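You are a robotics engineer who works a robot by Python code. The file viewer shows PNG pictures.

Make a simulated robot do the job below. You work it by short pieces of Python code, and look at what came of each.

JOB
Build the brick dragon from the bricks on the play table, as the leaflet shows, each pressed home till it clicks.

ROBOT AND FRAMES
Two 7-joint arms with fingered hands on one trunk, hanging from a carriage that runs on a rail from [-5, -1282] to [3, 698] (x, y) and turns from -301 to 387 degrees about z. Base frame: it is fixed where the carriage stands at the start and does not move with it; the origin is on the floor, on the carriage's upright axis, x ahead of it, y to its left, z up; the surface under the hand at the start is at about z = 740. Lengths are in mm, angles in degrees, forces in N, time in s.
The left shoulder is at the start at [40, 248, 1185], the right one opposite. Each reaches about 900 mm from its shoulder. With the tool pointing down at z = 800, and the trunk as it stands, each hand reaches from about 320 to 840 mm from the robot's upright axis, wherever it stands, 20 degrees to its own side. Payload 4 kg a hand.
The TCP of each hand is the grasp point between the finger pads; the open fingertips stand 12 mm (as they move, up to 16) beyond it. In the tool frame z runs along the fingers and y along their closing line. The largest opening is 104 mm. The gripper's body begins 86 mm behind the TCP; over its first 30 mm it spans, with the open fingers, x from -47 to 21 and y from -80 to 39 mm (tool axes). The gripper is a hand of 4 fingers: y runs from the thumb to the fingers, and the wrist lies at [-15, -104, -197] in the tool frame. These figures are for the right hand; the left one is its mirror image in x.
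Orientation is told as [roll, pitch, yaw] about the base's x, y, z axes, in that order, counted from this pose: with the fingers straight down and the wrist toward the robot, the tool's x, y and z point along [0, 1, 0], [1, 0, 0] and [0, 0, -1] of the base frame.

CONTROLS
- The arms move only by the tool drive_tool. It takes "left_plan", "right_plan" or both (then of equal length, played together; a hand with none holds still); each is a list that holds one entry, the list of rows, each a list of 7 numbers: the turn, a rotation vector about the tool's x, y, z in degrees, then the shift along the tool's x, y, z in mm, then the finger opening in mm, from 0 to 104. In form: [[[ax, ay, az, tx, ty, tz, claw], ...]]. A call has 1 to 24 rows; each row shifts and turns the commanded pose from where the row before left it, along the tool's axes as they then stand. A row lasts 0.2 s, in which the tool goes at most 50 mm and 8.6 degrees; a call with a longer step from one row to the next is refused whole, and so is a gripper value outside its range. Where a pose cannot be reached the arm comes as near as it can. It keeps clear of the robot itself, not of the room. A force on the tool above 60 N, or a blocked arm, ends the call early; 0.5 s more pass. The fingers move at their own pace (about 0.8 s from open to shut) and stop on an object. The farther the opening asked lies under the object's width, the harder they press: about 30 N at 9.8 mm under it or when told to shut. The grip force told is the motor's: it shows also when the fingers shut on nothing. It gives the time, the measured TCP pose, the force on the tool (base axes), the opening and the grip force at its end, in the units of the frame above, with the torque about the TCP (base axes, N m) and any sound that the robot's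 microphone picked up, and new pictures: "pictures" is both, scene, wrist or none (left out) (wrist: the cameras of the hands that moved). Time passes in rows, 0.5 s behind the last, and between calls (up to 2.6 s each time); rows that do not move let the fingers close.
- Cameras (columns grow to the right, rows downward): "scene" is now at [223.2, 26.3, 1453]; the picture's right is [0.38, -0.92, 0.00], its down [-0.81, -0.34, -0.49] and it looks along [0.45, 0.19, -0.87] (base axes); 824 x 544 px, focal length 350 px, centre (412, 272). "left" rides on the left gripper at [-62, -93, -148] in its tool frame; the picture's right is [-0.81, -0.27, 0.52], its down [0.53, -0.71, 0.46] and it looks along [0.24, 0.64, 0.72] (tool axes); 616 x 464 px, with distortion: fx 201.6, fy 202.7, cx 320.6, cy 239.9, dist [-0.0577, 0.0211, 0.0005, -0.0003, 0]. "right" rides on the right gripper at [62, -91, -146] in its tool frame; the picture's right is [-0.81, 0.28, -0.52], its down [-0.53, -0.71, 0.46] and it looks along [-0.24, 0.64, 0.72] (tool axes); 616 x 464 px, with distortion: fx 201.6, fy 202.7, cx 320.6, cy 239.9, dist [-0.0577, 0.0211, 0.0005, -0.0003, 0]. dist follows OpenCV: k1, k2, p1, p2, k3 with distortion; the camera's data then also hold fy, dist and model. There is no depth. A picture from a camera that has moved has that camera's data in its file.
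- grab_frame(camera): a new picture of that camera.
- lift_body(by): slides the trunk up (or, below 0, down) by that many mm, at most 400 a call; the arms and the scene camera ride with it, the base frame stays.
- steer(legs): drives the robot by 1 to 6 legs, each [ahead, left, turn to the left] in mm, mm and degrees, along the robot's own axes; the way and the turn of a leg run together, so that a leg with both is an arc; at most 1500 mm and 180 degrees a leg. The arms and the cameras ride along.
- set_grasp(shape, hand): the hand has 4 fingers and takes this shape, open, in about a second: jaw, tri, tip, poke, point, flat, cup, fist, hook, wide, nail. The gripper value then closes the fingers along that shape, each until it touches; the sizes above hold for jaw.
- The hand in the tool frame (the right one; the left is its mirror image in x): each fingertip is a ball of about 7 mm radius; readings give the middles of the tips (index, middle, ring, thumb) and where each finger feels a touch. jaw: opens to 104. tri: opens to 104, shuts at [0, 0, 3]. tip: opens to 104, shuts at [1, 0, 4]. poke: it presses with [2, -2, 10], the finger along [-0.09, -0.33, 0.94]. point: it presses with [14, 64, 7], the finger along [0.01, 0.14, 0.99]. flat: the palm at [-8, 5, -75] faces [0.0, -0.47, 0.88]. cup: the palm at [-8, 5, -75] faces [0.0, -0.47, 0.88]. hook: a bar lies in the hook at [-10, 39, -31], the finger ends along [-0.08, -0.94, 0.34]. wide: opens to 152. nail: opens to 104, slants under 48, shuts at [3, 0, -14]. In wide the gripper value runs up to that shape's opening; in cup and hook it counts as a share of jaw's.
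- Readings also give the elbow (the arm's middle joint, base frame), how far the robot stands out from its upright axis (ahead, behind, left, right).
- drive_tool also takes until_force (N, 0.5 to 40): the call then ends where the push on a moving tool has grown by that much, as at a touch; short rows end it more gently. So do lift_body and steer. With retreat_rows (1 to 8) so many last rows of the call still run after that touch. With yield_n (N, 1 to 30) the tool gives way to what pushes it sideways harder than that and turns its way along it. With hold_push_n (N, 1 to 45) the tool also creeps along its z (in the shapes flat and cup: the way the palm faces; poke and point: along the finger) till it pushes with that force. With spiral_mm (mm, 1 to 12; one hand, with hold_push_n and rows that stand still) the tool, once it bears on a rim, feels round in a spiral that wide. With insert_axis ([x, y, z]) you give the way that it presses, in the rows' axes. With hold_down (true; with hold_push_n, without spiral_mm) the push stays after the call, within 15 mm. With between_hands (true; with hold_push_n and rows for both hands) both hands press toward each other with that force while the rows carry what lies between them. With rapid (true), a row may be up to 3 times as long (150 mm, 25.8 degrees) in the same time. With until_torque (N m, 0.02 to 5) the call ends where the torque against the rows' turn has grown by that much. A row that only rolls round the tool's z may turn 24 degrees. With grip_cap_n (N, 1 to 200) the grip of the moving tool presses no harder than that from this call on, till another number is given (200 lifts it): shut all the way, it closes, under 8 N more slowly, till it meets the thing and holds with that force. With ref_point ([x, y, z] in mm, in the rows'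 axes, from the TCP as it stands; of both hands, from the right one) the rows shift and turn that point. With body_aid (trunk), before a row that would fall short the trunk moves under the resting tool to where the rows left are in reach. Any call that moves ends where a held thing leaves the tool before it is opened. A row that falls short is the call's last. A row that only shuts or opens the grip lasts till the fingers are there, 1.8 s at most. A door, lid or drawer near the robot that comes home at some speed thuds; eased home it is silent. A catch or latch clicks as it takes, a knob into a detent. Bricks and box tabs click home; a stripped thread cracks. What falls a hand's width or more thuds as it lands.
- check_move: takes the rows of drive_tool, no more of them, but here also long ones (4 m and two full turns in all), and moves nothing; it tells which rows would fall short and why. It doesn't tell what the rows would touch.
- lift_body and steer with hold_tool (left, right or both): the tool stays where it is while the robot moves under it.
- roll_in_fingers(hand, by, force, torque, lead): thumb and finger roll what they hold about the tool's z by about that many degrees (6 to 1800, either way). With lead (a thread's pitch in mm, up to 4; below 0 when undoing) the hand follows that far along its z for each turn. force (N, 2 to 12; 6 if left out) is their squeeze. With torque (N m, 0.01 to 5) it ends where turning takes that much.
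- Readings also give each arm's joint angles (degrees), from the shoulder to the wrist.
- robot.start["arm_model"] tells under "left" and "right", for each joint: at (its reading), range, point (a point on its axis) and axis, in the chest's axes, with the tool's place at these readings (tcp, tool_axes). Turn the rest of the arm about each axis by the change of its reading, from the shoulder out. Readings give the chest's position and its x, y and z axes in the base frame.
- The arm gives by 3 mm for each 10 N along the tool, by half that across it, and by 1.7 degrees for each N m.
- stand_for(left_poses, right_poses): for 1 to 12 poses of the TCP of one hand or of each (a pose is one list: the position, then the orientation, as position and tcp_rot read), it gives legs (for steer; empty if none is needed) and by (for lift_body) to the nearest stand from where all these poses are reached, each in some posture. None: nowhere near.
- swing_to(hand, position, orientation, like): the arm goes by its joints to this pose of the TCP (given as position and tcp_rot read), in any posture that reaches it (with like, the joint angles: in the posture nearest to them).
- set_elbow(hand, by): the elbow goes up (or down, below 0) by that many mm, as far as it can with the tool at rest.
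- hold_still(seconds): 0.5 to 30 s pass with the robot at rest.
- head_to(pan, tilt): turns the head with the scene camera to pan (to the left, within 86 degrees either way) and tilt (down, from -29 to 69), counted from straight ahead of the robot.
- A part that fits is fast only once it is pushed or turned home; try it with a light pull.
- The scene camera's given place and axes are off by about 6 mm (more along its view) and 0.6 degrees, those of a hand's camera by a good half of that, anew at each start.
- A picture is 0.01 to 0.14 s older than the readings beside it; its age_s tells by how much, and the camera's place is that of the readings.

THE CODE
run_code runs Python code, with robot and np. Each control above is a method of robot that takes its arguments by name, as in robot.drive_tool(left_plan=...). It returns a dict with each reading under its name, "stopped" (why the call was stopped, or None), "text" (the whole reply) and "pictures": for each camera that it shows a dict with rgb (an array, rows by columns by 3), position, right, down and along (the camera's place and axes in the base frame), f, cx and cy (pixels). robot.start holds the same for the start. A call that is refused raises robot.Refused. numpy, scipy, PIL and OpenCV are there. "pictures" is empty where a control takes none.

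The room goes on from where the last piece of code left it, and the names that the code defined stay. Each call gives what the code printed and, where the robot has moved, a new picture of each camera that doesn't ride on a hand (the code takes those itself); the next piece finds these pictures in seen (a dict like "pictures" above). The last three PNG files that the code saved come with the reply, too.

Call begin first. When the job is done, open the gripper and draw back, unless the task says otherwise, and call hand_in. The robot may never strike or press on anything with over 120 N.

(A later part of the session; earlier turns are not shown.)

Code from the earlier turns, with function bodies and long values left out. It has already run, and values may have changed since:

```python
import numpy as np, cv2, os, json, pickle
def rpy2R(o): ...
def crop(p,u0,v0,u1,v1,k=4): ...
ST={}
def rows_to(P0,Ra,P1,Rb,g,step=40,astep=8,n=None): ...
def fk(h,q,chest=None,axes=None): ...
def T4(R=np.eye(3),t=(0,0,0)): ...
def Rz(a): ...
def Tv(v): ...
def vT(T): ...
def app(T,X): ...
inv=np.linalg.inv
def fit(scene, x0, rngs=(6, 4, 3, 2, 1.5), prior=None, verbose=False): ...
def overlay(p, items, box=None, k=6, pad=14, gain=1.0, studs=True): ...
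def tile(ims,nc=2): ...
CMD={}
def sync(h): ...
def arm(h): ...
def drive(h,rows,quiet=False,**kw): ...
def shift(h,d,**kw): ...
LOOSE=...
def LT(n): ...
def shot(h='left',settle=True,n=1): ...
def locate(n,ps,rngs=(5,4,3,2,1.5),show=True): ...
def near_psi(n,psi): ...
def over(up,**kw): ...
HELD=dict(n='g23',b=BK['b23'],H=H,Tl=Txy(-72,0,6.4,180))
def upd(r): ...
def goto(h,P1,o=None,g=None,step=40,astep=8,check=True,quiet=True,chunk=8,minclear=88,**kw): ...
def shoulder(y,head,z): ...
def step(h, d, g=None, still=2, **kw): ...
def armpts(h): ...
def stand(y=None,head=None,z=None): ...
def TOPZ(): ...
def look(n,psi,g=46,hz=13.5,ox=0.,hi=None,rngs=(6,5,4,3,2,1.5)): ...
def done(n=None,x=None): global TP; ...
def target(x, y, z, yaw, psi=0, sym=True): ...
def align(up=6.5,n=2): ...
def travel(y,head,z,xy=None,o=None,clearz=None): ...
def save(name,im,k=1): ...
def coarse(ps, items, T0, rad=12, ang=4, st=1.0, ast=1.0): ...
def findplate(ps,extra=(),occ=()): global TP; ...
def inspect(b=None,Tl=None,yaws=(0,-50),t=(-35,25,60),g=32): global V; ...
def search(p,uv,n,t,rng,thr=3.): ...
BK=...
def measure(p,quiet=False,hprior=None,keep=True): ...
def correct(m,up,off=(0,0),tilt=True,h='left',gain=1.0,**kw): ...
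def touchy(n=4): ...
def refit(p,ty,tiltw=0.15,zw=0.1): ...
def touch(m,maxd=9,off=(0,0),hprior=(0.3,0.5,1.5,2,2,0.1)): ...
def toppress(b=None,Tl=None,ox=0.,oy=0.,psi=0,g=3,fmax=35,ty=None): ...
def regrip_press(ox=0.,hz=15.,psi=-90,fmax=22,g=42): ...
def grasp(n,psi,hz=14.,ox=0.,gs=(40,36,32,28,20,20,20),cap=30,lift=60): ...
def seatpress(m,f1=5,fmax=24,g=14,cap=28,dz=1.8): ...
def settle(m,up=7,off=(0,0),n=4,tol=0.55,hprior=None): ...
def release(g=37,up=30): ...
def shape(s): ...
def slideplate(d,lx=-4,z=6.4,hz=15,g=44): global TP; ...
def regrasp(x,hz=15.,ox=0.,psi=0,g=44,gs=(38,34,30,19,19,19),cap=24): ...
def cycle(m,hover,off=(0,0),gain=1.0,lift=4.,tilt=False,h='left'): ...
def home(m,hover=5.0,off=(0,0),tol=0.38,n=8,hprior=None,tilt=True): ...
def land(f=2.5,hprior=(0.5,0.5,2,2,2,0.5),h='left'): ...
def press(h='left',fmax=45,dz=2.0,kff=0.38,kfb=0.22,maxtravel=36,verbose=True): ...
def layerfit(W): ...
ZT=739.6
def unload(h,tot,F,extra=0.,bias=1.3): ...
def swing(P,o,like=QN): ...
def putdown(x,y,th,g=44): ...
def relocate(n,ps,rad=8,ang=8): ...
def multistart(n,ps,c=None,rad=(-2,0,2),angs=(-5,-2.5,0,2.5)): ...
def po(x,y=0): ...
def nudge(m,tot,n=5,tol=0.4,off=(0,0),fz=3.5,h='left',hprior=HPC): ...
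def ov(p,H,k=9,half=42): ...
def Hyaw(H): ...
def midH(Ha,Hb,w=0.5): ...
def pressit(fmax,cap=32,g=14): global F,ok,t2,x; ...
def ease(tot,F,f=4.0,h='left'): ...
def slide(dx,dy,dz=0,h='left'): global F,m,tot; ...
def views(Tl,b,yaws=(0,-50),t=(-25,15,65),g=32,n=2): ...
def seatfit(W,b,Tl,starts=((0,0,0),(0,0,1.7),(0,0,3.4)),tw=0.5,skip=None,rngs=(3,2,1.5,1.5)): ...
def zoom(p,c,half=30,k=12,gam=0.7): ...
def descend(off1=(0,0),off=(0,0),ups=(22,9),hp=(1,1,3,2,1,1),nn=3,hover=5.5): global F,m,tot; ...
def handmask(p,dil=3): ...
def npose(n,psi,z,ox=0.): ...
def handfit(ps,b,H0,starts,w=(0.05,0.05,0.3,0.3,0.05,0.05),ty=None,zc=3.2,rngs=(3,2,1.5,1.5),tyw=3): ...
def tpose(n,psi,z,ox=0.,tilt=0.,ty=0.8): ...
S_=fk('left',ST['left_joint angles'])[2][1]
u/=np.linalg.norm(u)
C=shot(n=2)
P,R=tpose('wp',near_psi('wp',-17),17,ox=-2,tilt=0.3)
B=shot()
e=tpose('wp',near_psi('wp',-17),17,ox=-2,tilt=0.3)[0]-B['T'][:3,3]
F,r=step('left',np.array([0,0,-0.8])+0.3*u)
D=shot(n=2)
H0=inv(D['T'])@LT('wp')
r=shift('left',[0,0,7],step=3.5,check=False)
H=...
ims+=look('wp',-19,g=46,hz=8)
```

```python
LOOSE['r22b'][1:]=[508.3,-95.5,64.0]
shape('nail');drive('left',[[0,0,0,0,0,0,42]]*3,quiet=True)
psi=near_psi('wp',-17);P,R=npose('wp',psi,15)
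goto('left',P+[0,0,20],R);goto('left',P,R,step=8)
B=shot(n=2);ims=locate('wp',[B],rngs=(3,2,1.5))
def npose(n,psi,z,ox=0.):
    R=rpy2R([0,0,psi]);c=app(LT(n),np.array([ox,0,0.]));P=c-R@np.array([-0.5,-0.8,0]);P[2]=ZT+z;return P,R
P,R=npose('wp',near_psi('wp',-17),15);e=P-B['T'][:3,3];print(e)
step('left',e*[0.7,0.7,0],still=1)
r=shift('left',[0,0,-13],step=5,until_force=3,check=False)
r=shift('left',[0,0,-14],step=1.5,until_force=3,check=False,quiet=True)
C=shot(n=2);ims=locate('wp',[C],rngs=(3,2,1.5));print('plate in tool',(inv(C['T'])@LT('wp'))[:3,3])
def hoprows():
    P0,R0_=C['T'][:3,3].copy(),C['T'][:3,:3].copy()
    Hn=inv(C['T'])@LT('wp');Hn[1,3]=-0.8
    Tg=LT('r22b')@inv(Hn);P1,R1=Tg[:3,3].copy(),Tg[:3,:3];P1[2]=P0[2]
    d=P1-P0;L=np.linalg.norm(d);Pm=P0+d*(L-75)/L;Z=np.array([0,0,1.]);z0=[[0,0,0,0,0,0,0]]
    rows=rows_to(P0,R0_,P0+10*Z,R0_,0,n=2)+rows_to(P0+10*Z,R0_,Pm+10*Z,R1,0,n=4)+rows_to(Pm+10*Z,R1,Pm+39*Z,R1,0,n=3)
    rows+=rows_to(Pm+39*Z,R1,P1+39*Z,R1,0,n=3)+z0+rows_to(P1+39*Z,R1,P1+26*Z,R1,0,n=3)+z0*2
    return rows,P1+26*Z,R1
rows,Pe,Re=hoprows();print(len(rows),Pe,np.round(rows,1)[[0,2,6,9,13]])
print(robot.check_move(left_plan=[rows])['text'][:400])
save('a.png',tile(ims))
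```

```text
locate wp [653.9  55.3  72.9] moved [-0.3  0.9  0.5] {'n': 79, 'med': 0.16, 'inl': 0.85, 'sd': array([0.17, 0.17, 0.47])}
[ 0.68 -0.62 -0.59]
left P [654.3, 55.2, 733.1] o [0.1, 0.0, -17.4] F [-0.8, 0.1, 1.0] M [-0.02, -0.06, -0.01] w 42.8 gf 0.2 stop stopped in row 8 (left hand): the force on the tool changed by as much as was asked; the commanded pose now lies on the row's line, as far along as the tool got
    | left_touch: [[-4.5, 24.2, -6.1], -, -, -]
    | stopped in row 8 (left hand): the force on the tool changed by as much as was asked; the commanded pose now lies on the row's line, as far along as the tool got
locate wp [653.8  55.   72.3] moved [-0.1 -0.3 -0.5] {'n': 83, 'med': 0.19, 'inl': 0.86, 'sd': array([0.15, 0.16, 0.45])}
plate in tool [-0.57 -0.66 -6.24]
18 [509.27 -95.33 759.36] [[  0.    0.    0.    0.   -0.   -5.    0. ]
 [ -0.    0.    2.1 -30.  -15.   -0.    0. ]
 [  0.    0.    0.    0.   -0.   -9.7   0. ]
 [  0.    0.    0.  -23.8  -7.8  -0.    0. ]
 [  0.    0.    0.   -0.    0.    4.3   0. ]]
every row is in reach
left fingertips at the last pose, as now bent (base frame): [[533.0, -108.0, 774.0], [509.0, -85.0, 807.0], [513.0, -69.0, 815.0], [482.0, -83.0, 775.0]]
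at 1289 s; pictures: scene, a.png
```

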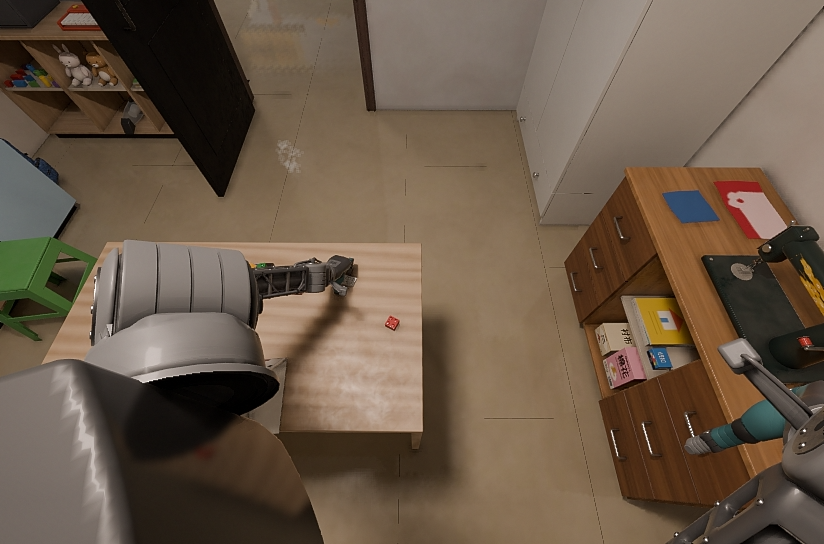

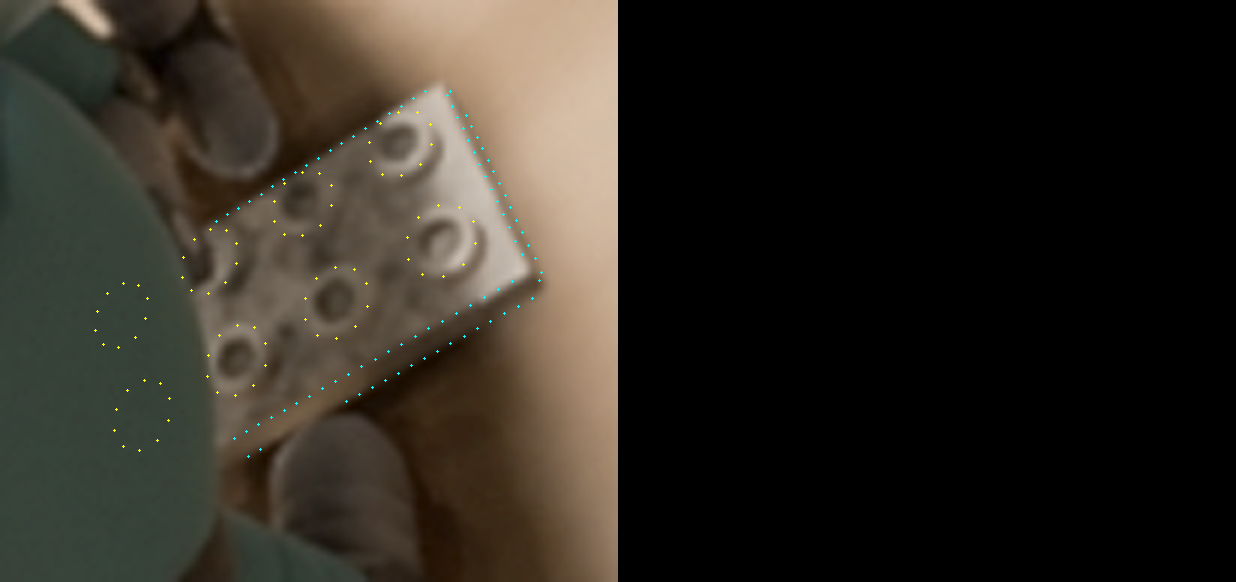

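```python
r=drive('left',[[0,0,0,0,0,0,0]]*6,grip_cap_n=5,hold_push_n=3,quiet=True)
print(r['left_gripper_width'],r['left_position'],r.get('left_touch'))
assert 23<r['left_gripper_width']<30
r=drive('left',rows)
sync('left')
E=shot(n=2)
Hn=inv(C['T'])@LT('wp')
save('a.png',overlay(E,[(BK['p24'],E['T']@Hn,[]),(BK['b22'],LT('r22b'),[])],gain=1.6,k=8))
```

```text
25.7 [654.1, 55.4, 733.2] [[-1.4, 15.0, -10.1], None, None, [0.3, -16.5, -10.0]]
left P [508.8, -95.9, 758.5] o [-0.2, -0.1, -25.8] F [-0.1, -0.4, 1.5] M [-0.06, 0.01, -0.01] w 25.8 gf 4.7 stop None
    | left_mean force: [-0.18, 0.33, 1.47]
    | left_touch: [[-0.3, 14.3, -8.8], -, -, [0.8, -17.2, -8.0]]
    | right_mean force: [0.24, 0.04, 0.06]
at 1295 s; pictures: scene, a.png
```

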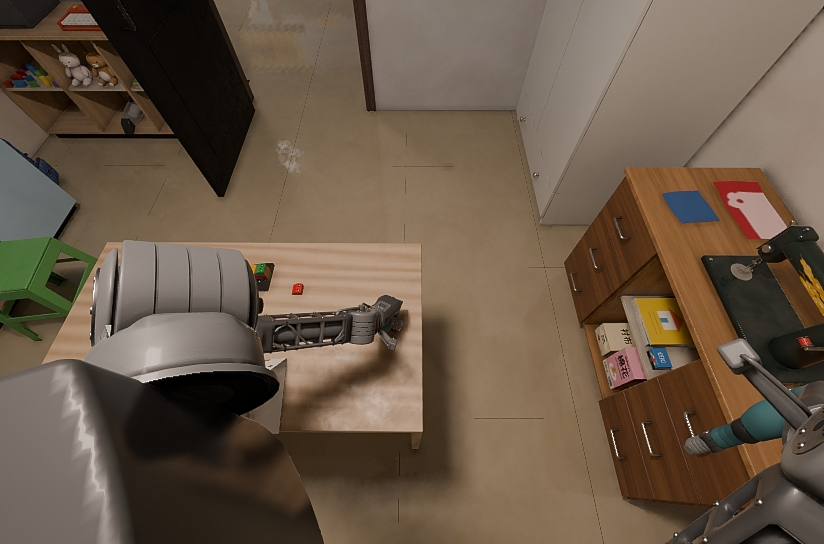

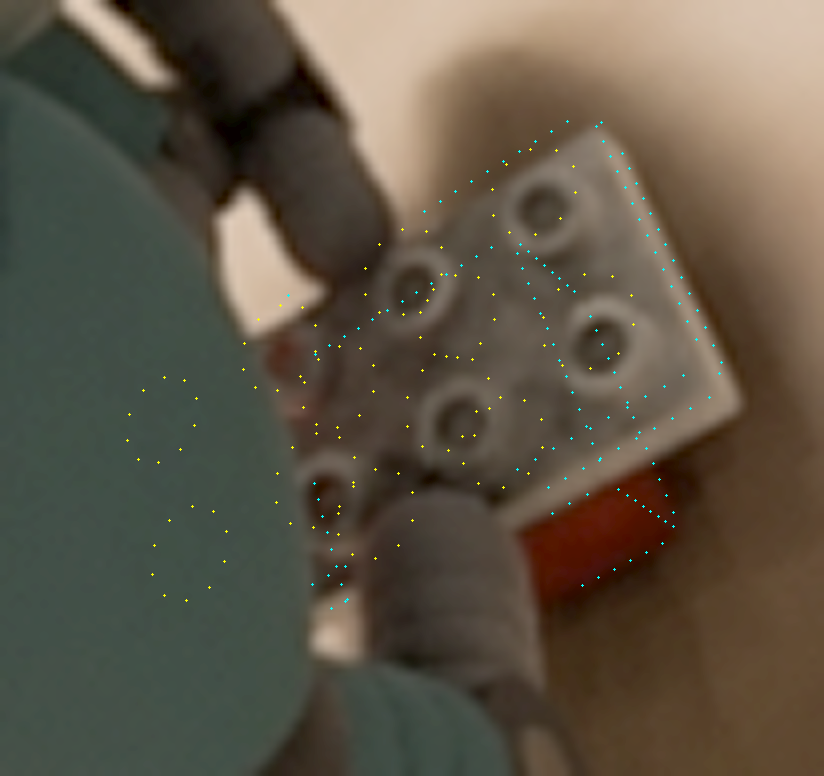

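```python
drive('left',[[0,0,0,0,0,0,g] for g in (32,38,44,44)],quiet=True);sync('left')
shift('left',[0,0,45],step=9,check=False);shape('tri')
TW=LT('r22b')@T4(t=[0,0,22.5]);TR=LT('r22b').copy()
W=[]
for a,t in ((-26,(-25,15,60)),(-76,(-25,15,60))):
    R=rpy2R([0,0,a]);goto('left',TW[:3,3]-R@np.array(t,float),R,g=44);W.append(shot(n=2))
def perchfit(ps,starts,w=(0.02,0.02,0.6,0.3,0.3,0.02),rngs=(4,3,2,1.5,1.5)):
    global TW,TR
    def sc(x):
        A=TW@Tv(x[:6]);Bq=TR@Tv([x[6],x[7],0,0,0,x[8]])
        return [(p,BK['p24'],A,[]) for p in ps]+[(p,BK['b22'],Bq,[(BK['p24'],A)]) for p in ps]
    res=[]
    for s in starts:
        x,info=fit(sc,np.r_[s,0,0,0].astype(float),rngs=rngs,prior=lambda x:np.r_[x[:6]*w,x[6:]*0.3]);res.append((info['med']-info['inl'],x,info))
    res.sort(key=lambda r:r[0]);x,info=res[0][1:];print(x,info['med'],info['inl'],info['sd'])
    TW=TW@Tv(x[:6]);TR=TR@Tv([x[6],x[7],0,0,0,x[8]]);print('plate',vT(TW),'on perch',vT(inv(TR)@TW))
    return [overlay(p,[(BK['p24'],TW,[]),(BK['b22'],TR,[(BK['p24'],TW)])],gain=1.5,k=7) for p in ps]
ims=perchfit(W,[(dx,dy,0,0,0,0) for dx in (-1.5,1.5) for dy in (-1.5,1.5)])
save('a.png',tile(ims))
```

```text
[ 0.03  0.96 -1.31 -3.65 -1.51 -0.33 -0.16  0.63 -0.7 ] 0.23 0.77 [0.11 0.24 0.41 0.9  0.9  0.43 0.41 0.17 1.01]
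plate [507.45 -95.05 760.79  -2.42  -3.39  63.64] on perch [ 0.19  0.33 21.19 -3.64 -1.53  0.37]
at 1304 s; pictures: scene, a.png
```

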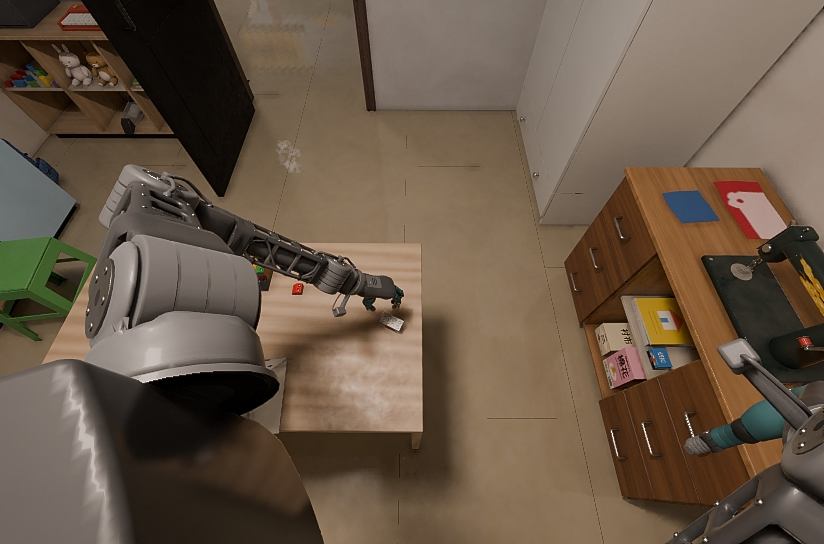

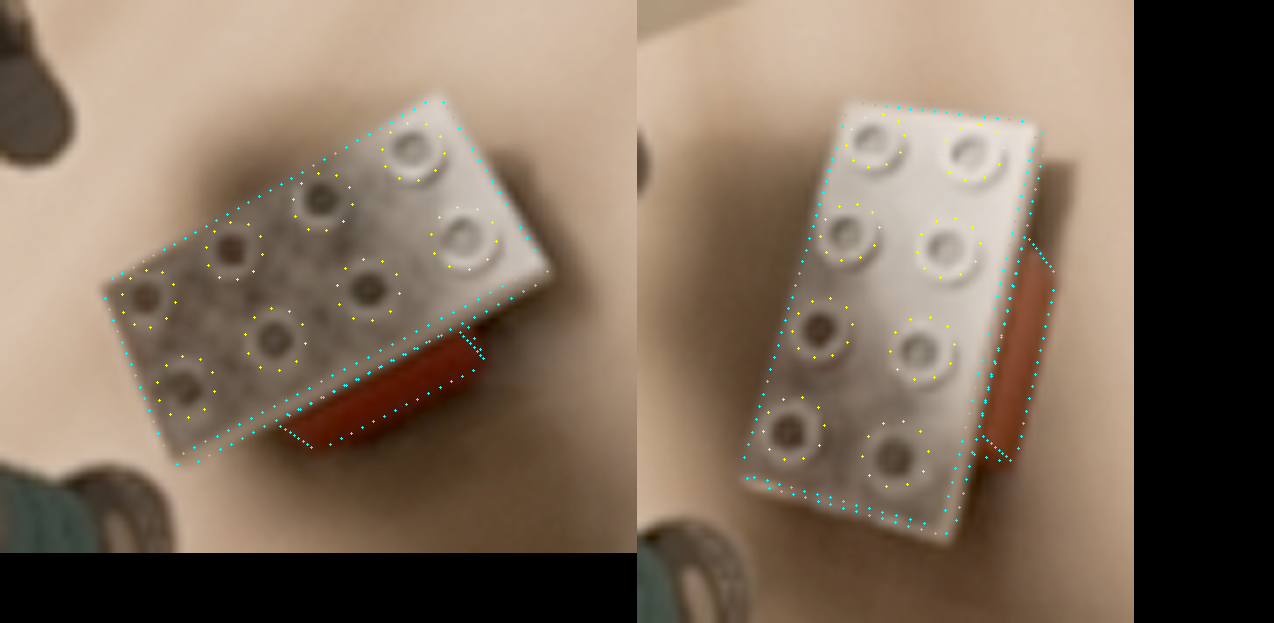

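```python
TW=T4(Rz(vT(TW)[5])[:3,:3] if False else rpy2R([0,0,0])@np.eye(3),TW[:3,3]) if False else TW
from scipy.spatial.transform import Rotation as Ro
def flat(T,z):
    a=np.arctan2(T[1,0],T[0,0]);return T4(Ro.from_rotvec([0,0,a]).as_matrix(),np.array([T[0,3],T[1,3],z]))
TW=flat(TW,ZT+22.0)
def wpose():
    a=np.degrees(np.arctan2(TW[1,0],TW[0,0]));R=rpy2R([0,0,a-90]);P=app(TW,np.array([-6,0,0.]))-R[:,1]*0.8;P[2]=ZT+22+3.3+3.3;return P,R
P,R=wpose();goto('left',P+[0,0,40],R,g=44);goto('left',P+[0,0,18],R,step=8)
B=shot(n=2);ims=perchfit([B],[(0,0,0,0,0,0)],w=(0.02,0.02,3,1,1,0.02),rngs=(3,2,1.5));TW=flat(TW,ZT+22.0)
e=wpose()[0]-B['T'][:3,3];print(e);step('left',e*[0.7,0.7,0],still=1)
r=shift('left',[0,0,e[2]],step=5,until_force=3,check=False);assert not r['stopped']
for i in range(3):
    C=shot();e=wpose()[0]-C['T'][:3,3];print('off',e)
    if abs(e[2])<0.6 and np.hypot(*e[:2])<1.3: break
    step('left',e*0.75,still=1)
r=drive('left',[[0,0,0,0,0,0,g] for g in (40,36,32,28,19,19,19)],grip_cap_n=14)
D=shot(n=2);H0=inv(D['T'])@TW;print(H0[:3,3])
r=shift('left',[0,0,9],step=3,check=False)
E=shot(n=2);ty=touchy(2);H=handfit([E],BK['p24'],H0,[(0,d,0,0,0,0) for d in (-1,0,1)],w=(0.05,0.05,0.5,0.4,0.3,0.05),ty=ty);print(H[:3,3],ST['left_touch'])
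save('a.png',tile([overlay(q,[(BK['p24'],q['T']@h_,[]),(BK['b22'],TR,[(BK['p24'],q['T']@h_)])],gain=1.5,k=7) for q,h_ in((D,H0),(E,H))]))
```

```text
[-1.66 -0.31  0.03 -0.34  0.01 -1.77  0.69 -0.51  0.65] 0.24 0.85 [0.26 0.24 0.23 0.63 0.68 0.7  0.84 0.52 2.1 ]
plate [506.99 -96.67 761.63  -0.31  -0.18  61.94] on perch [-2.15  0.55 22.03 -0.34  0.01 -2.01]
[ -1.83  -1.12 -17.07]
off [-0.92  0.2  -1.5 ]
off [ 0.78 -0.68  1.22]
off [ 0.71 -0.78  1.21]
left P [504.0, -102.4, 769.3] o [0.1, -0.2, -26.2] F [-0.3, 0.3, 0.4] M [0.03, 0.0, -0.03] w 29.2 gf 14.2 stop None
    | left_mean force: [-0.07, -0.03, 0.11]
    | left_touch: [[-8.7, 17.1, 4.2], [9.2, 16.1, 3.8], -, [0.1, -15.5, 2.4]]
    | right_mean force: [-0.15, -0.04, -0.18]
[6.55 0.24 7.84]
[-0.53 -0.76  0.13 -0.96 -0.27  3.14] 0.19 0.94 34 [0.52 0.24 0.97 1.46 2.06 1.15]
[ 0.31 -0.66 -0.52 -0.65 -0.08 -2.67] 0.42 0.59 39 [0.56 0.25 1.06 1.4  1.96 1.22]
[-0.57 -0.69 -1.08 -1.02 -0.63 -1.  ] 0.55 0.59 34 [0.67 0.25 1.18 1.47 2.1  1.65]
[5.99 0.98 7.71] [[-8.1, 16.8, 3.9], [9.5, 16.4, 4.0], None, [-0.9, -15.1, 1.6]]
at 1317 s; pictures: scene, a.png
```

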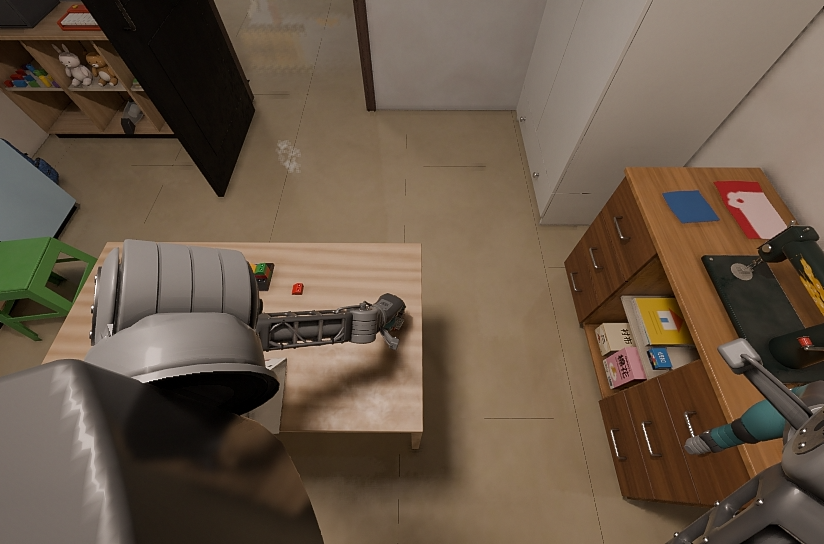

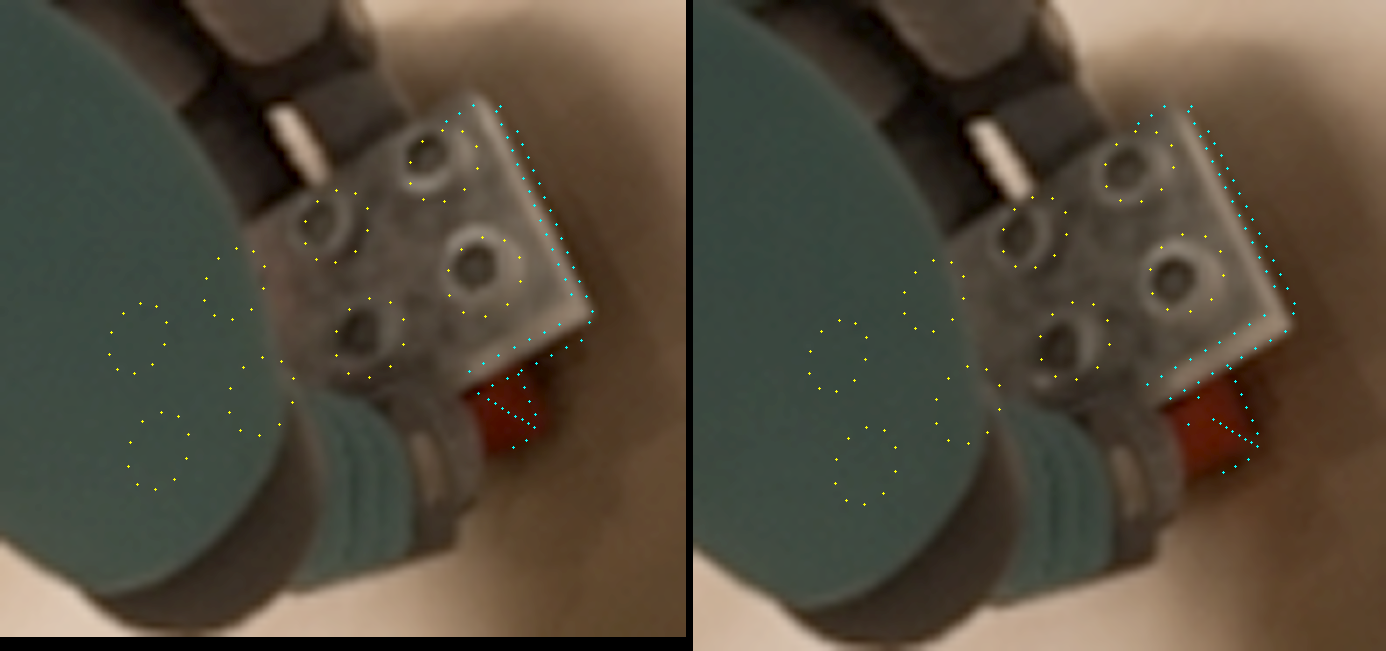

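```python
H=handfit([E],BK['p24'],H0,[(dx,-0.7,dz,0,0,a) for dx in (1,2,3) for dz in (0,1) for a in (-2,0,2)],w=(0.05,0.05,0.3,0.4,0.3,0.05),ty=ty,rngs=(2,1.5,1.5));print(H[:3,3])
upd(robot.hold_still(seconds=6))
E2=shot(n=2);H2=handfit([E2],BK['p24'],H,[(0,0,0,0,0,0)],w=(0.05,0.05,0.05,0.3,0.1,0.05),ty=ty,rngs=(1.5,1.5));print(H2[:3,3],ST['left_touch'],ST['left_gripper_width'])
save('a.png',tile([overlay(q,[(BK['p24'],q['T']@h_,[])],gain=1.7,k=8) for q,h_ in((E,H),(E2,H2))]))
```

```text
[ 1.07 -0.7  -0.02 -1.12  0.21  3.15] 0.07 0.96 46 [0.35 0.25 1.13 1.48 1.68 0.93]
[ 0.99 -0.7   0.06 -1.07  0.12  3.07] 0.07 0.93 46 [0.34 0.25 1.12 1.48 1.68 0.93]
[ 3.63 -0.61  0.15 -0.92  0.03  2.82] 0.12 0.97 39 [0.4  0.25 1.3  1.52 1.83 1.17]
[ 3.64 -0.61  0.11 -0.93 -0.    2.9 ] 0.12 0.97 39 [0.4  0.25 1.3  1.52 1.83 1.17]
[7.59 0.98 7.86]
[-0.22 -0.07  0.47 -1.32  0.46 -0.33] 0.06 0.94 47 [0.42 0.25 1.46 1.74 2.43 1.02]
[7.37 1.05 7.39] [[-8.1, 17.3, 3.5], [9.1, 16.3, 3.6], None, [0.2, -15.2, 2.3]] 29.1
at 1324 s; pictures: scene, a.png
```

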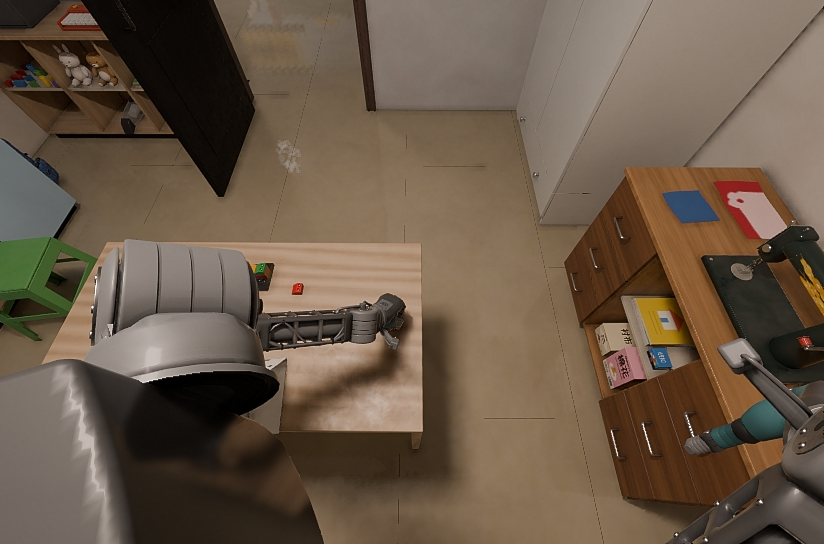

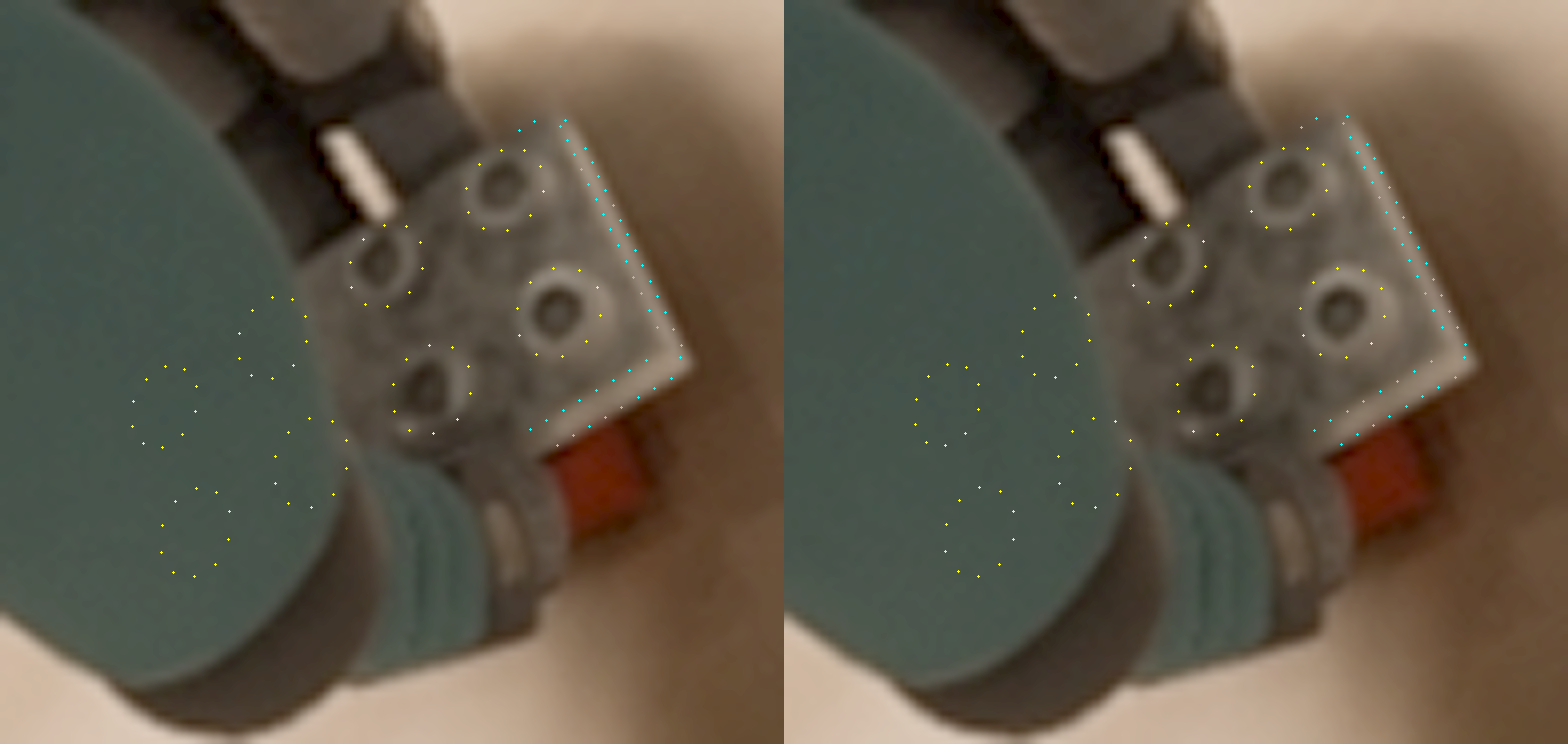

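```python
LOOSE['r22b'][1:]=[TR[0,3],TR[1,3],vT(TR)[5]]
HELD.clear();HELD.update(n='wp',b=BK['p24'],H=midH(H,H2,0.3),was=LOOSE.pop('wp'));print(np.round(HELD['H'],3))
shift('left',[0,0,60],step=15)
goto('left',[560,-80,880],[0,0,-15],step=25)
travel(530,-70,1470,xy=(640,-110),o=[0,0,0])
print(ST['left_gripper_width'],ST['left_touch']);arm('left')
target(48,0,83.2,0,psi=0)
over(40); arm('left')
p=shot(n=3)
findplate([p],occ=[(HELD['b'],p['T']@HELD['H'])])
m=measure(p)
save('a.png',m['im'])
print(np.round(HELD['H'],3),np.round(m['H'],3),touchy(3),ST['left_touch'])
```

```text
[[ 1.   -0.02  0.01  7.52]
 [-0.02 -1.   -0.02  1.  ]
 [ 0.01  0.02 -1.    7.72]
 [ 0.    0.    0.    1.  ]]
stand [3.8, 519.4, -69.2] 1465.9 leaflet 253
29.1 [[-7.7, 17.5, 4.2], [9.6, 15.3, 4.5], None, [0.0, -14.9, 2.8]]
  q [-32.1, 31.8, 16.9, 106.3, 0.2, -67.6, 75.3] elbow [ 372.  744. 1221.] leaflet 283 span 455
hand at seat [ 0.41  1.31 -1.74]
  q [-24.3, 31.3, 11.6, 89.1, -0.9, -56.1, 73.2] elbow [ 380.  711. 1204.] leaflet 267 span 525
plate moved [ 0.59  0.11 -0.1 ] now [664.84 387.44  89.38] 0.26 0.71
in hand change [ 0.04  0.04  0.   -0.07 -0.01  0.37] 44 0.09 0.93
plate [-0.04  0.09 -0.22  0.22  0.01  0.  ] 1038 0.25 0.74 [0.07 0.08 0.2  0.07 0.08 0.05]
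brick from its seat (own axes) [-0.91 -1.16 39.1  -0.28  0.08  0.7 ] tips x [-8.6  0.5]
[[ 1.   -0.02  0.01  7.52]
 [-0.02 -1.   -0.02  1.  ]
 [ 0.01  0.02 -1.    7.72]
 [ 0.    0.    0.    1.  ]] [[ 1.   -0.03  0.01  7.56]
 [-0.03 -1.   -0.02  0.95]
 [ 0.01  0.02 -1.    7.72]
 [ 0.    0.    0.    1.  ]] 0.933333333333333 [[-9.0, 17.4, 4.2], [8.7, 17.6, 4.2], None, [1.1, -15.1, 1.7]]
at 1336 s; pictures: scene, a.png
```

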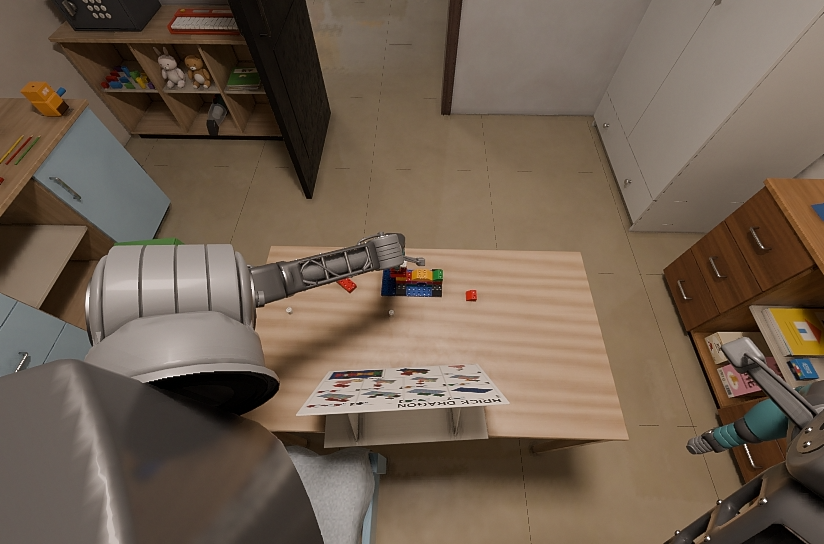

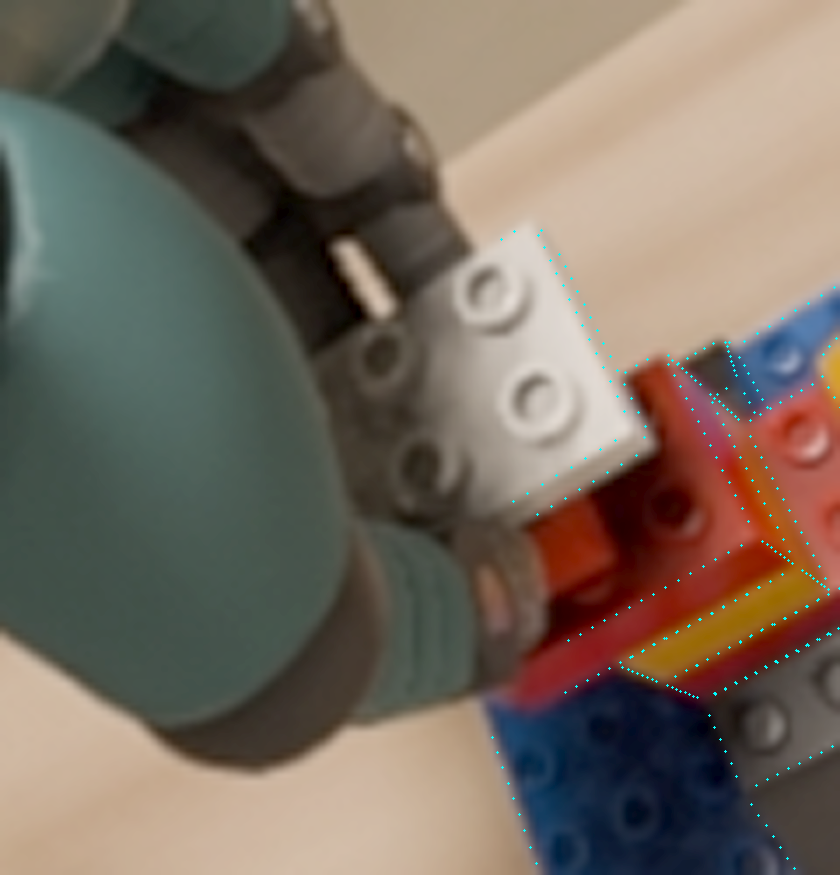

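```python
shift('left',[0,0,15],step=8)
travel(600,-70,1440,xy=(690,520),o=[0,0,-20],clearz=900)
LOOSE.pop('r22b')
u24=np.array([np.cos(np.radians(50.5)),np.sin(np.radians(50.5)),0]);c24=np.array([654.3,596.7,0])
R=rpy2R([0,0,-39.5]);P=c24+88*u24-R@np.array([7.5,1,0]);P[2]=ZT+29.6+45
goto('left',[*P[:2],880],R,step=25);goto('left',P,R,step=20);arm('left')
B=shot(n=2);ims=locate('r24',[B])
save('a.png',tile(ims+[crop(B,270,200,450,380,4)]))
print(ST['left_touch'],ST['left_gripper_width'])
```

```text
stand [3.8, 600.4, -69.4] 1442.1 leaflet 318
  q [-47.3, 54.4, 3.7, 71.4, 30.7, -1.4, 46.1] elbow [ 456.  854. 1293.] leaflet 343 span 585
locate r24 [654.2 596.3  50.5] moved [-0.1 -0.5  0. ] {'n': 109, 'med': 0.18, 'inl': 0.92, 'sd': array([0.1 , 0.12, 0.29])}
[[-8.6, 17.2, 3.8], [9.1, 16.2, 4.4], None, [-0.3, -16.2, 2.8]] 27.9
at 1346 s; pictures: scene, a.png
```

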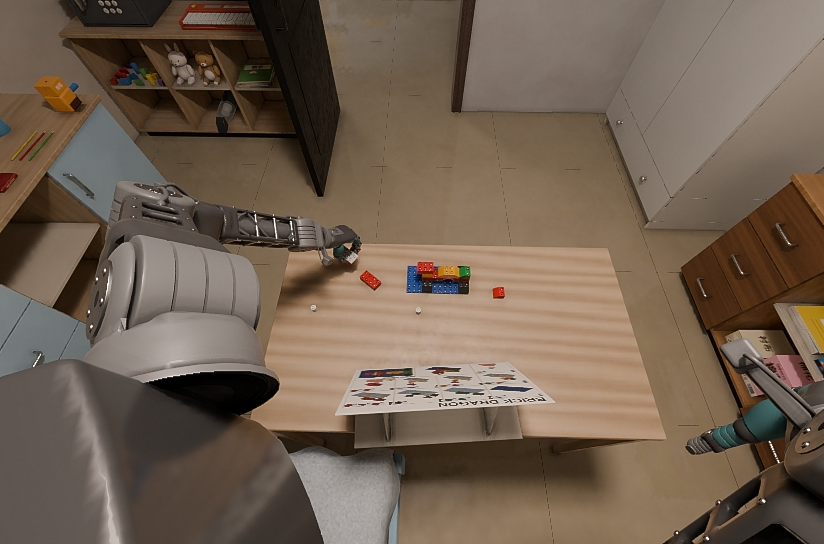

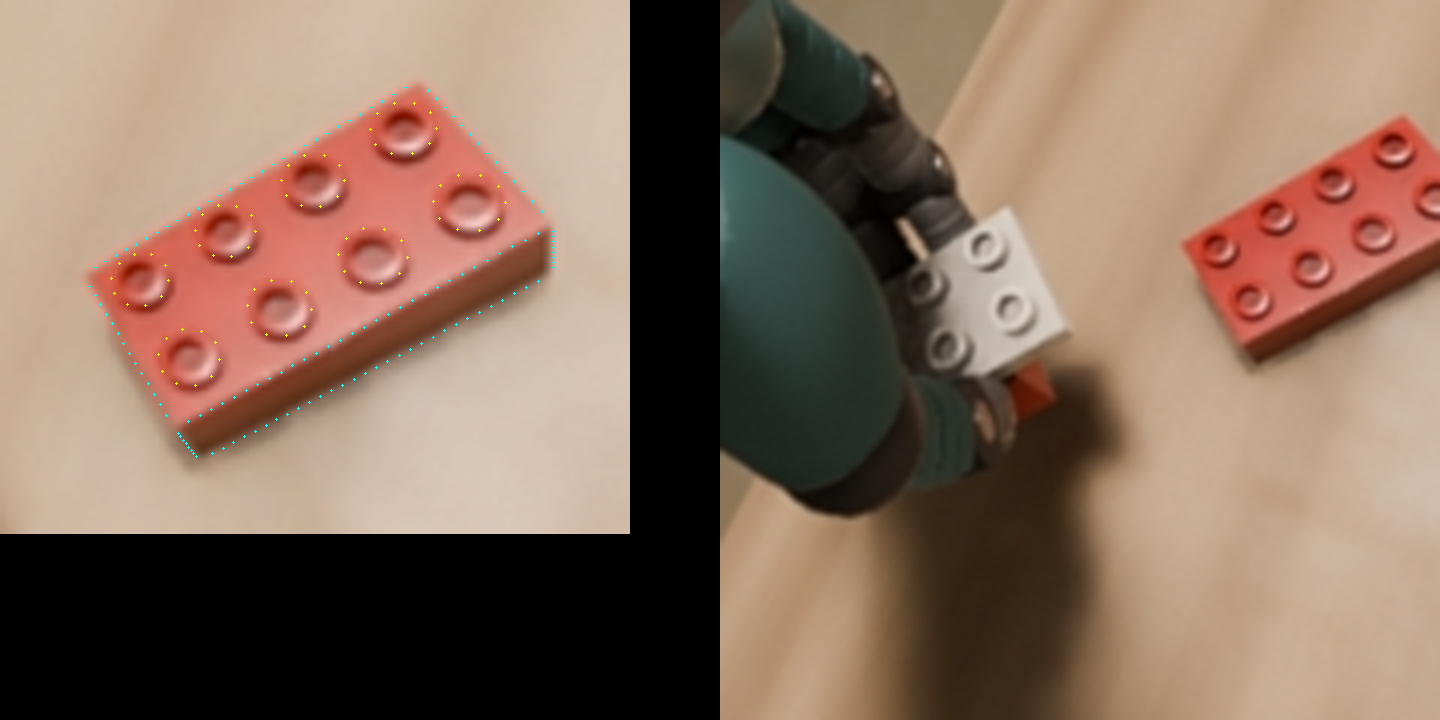

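```python
shift('left',[0,0,-38],step=8,until_force=1.5)
for i in range(6):
    dz=ZT+30.8-shot()['T'][2,3];print(round(dz,1))
    if dz>-0.6: break
    F,r=step('left',np.array([0,0,max(dz*0.75,-4)]));print(F)
    if F[2]>0.8: break
C=shot();TW=flat(C['T']@HELD['H'],ZT+22.0);TR=flat(TW,ZT)
drive('left',[[0,0,0,0,0,0,g] for g in (30,36,44,44)],quiet=True);sync('left');shift('left',[0,0,40],step=10,check=False)
W=[]
for a,t in ((-39.5,(-25,15,60)),(10,(-25,15,60))):
    R=rpy2R([0,0,a]);goto('left',TW[:3,3]-R@np.array(t,float),R,g=44);W.append(shot(n=2))
ims=perchfit(W,[(dx,dy,0,0,0,0) for dx in (-1.5,1.5) for dy in (-1.5,1.5)])
save('a.png',tile(ims))
```

```text
-7.0
[0.15 0.03 0.3 ]
-3.0
[ 0.22  0.04 -0.43]
-0.9
[ 0.33  0.41 -0.29]
0.6
[-0.72  1.08  1.2  -1.74  1.59 -0.42 -0.36 -1.43 -0.25] 0.22 0.83 [0.13 0.15 0.34 0.88 0.65 0.29 0.37 0.22 1.14]
plate [709.25 665.57 762.8   -2.34   0.69  51.32] on perch [-0.37  2.51 23.2  -1.75  1.58 -0.18]
at 1359 s; pictures: scene, a.png
```

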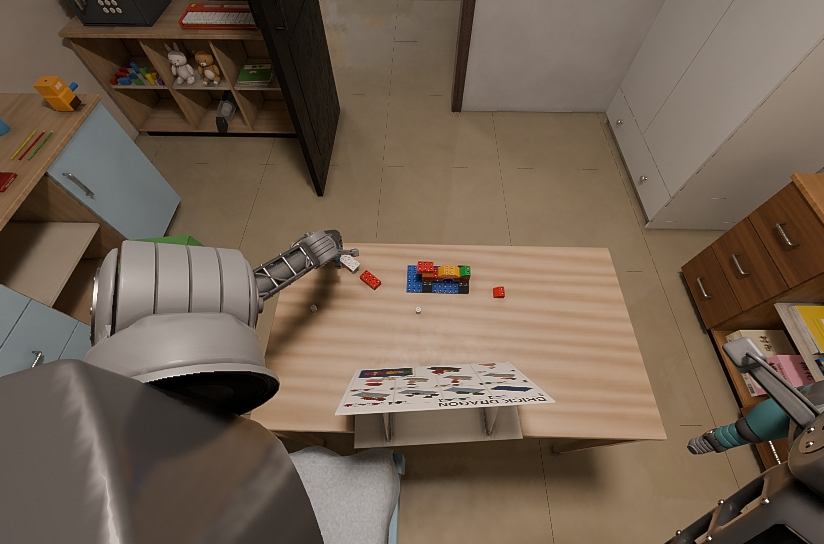

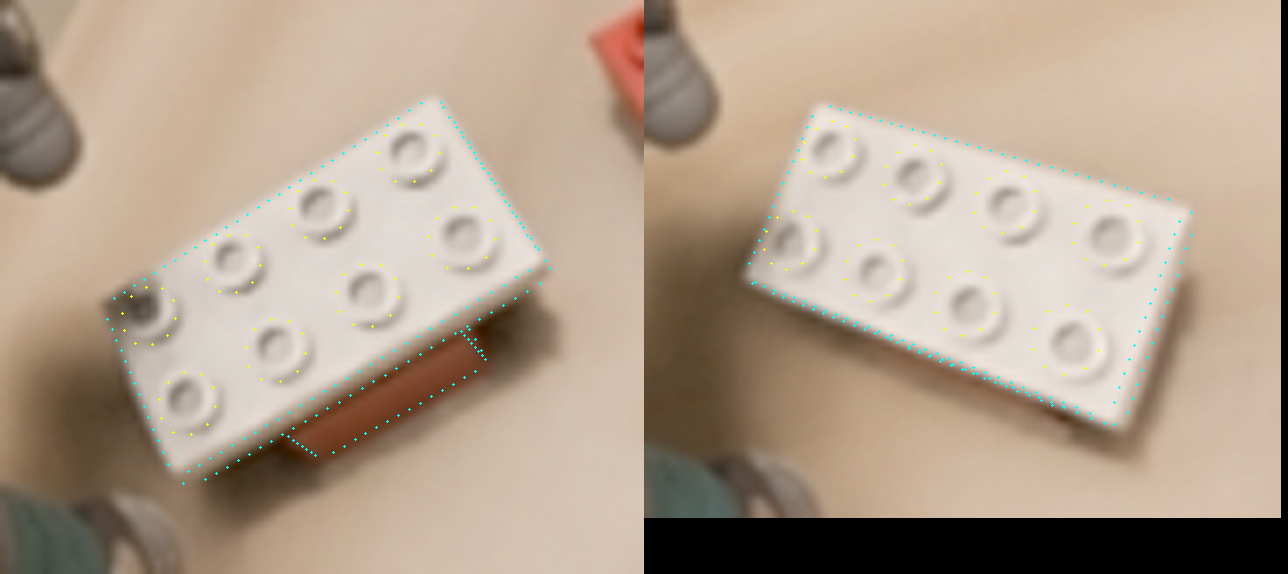

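```python
TW=flat(TW@Tv([0,-0.8,0,0,0,0]),ZT+22.3);TR=flat(TW,ZT)
def rpose():
    a=np.degrees(np.arctan2(TW[1,0],TW[0,0]));R=rpy2R([0,0,a-90]);P=app(TW,np.array([-1.5,0,0.]))-R[:,1]*0.8;P[2]=ZT+14.5;return P,R
P,R=rpose();goto('left',P+[0,0,60],R,g=48);goto('left',P+[0,0,34],R,step=8)
B=shot(n=2);ims=perchfit([B],[(0,0,0,0,0,0)],w=(0.02,0.02,3,1,1,0.02),rngs=(3,2,1.5));TW=flat(TW,ZT+22.3);TR=flat(TW,ZT)
e=rpose()[0]-B['T'][:3,3];print(e);step('left',e*[0.7,0.7,0],still=1)
r=shift('left',[0,0,e[2]+1],step=5,until_force=3,check=False);assert not r['stopped']
for i in range(2):
    C=shot();e=rpose()[0]-C['T'][:3,3];print('off',e)
    if abs(e[2])<0.8 and np.hypot(*e[:2])<1.3: break
    step('left',e*0.7,still=1)
r=drive('left',[[0,0,0,0,0,0,g] for g in (42,38,34,28,16,16,16)],grip_cap_n=26)
D=shot(n=2);H0=inv(D['T'])@TW;print(H0[:3,3])
r=shift('left',[0,0,16],step=4,check=False)
E=shot(n=2);ty=touchy(2);H=handfit([E],BK['p24'],H0,[(dx,d,0,0,0,0) for d in (-1,1) for dx in (-1.5,0,1.5)],w=(0.05,0.05,0.5,0.4,0.3,0.05),ty=ty);print(H[:3,3],ST['left_touch'])
HW=H
save('a.png',tile([overlay(q,[(BK['p24'],q['T']@h_,[])],gain=1.5,k=7) for q,h_ in((D,H0),(E,H))]))
```

```text
[-0.51  0.47  0.03 -0.4   0.02  0.19 -0.77  1.09  0.03] 0.14 0.77 [0.21 0.24 0.23 0.66 0.65 0.69 0.72 0.29 1.64]
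plate [709.19 664.96 761.93  -0.38  -0.16  51.49] on perch [ 0.25 -0.61 22.33 -0.4   0.02  0.15]
[ -0.08  -0.56 -35.1 ]
off [ 0.63 -0.32  0.25]
left P [708.0, 665.4, 753.5] o [0.0, -0.1, -38.9] F [-0.9, -0.6, 1.5] M [-0.07, 0.0, -0.02] w 26.0 gf 26.1 stop None
    | left_mean force: [0.22, -0.08, 0.38]
    | left_touch: [[-7.4, 18.2, 3.7], [8.4, 18.1, 3.1], -, [0.7, -14.1, 2.0]]
    | right_mean force: [0.08, -0.03, 0.07]
[ 0.72  1.32 -8.82]
[ 0.96 -0.55 -0.03 -1.2  -1.28 -0.9 ] 0.12 0.92 62 [0.26 0.24 0.61 0.96 1.39 0.78]
[ 0.96 -0.55 -0.03 -1.2  -1.28 -0.9 ] 0.12 0.92 62 [0.26 0.24 0.61 0.96 1.39 0.78]
[ 0.96 -0.55 -0.03 -1.2  -1.28 -0.9 ] 0.12 0.92 62 [0.26 0.24 0.61 0.96 1.39 0.78]
[ 0.97 -0.55 -0.03 -1.2  -1.29 -0.89] 0.13 0.92 62 [0.26 0.24 0.61 0.96 1.38 0.78]
[ 1.69  1.86 -8.79] [[-7.9, 17.2, 3.5], [8.1, 18.0, 2.7], None, [-0.3, -14.1, 2.3]]
at 1371 s; pictures: scene, a.png
```

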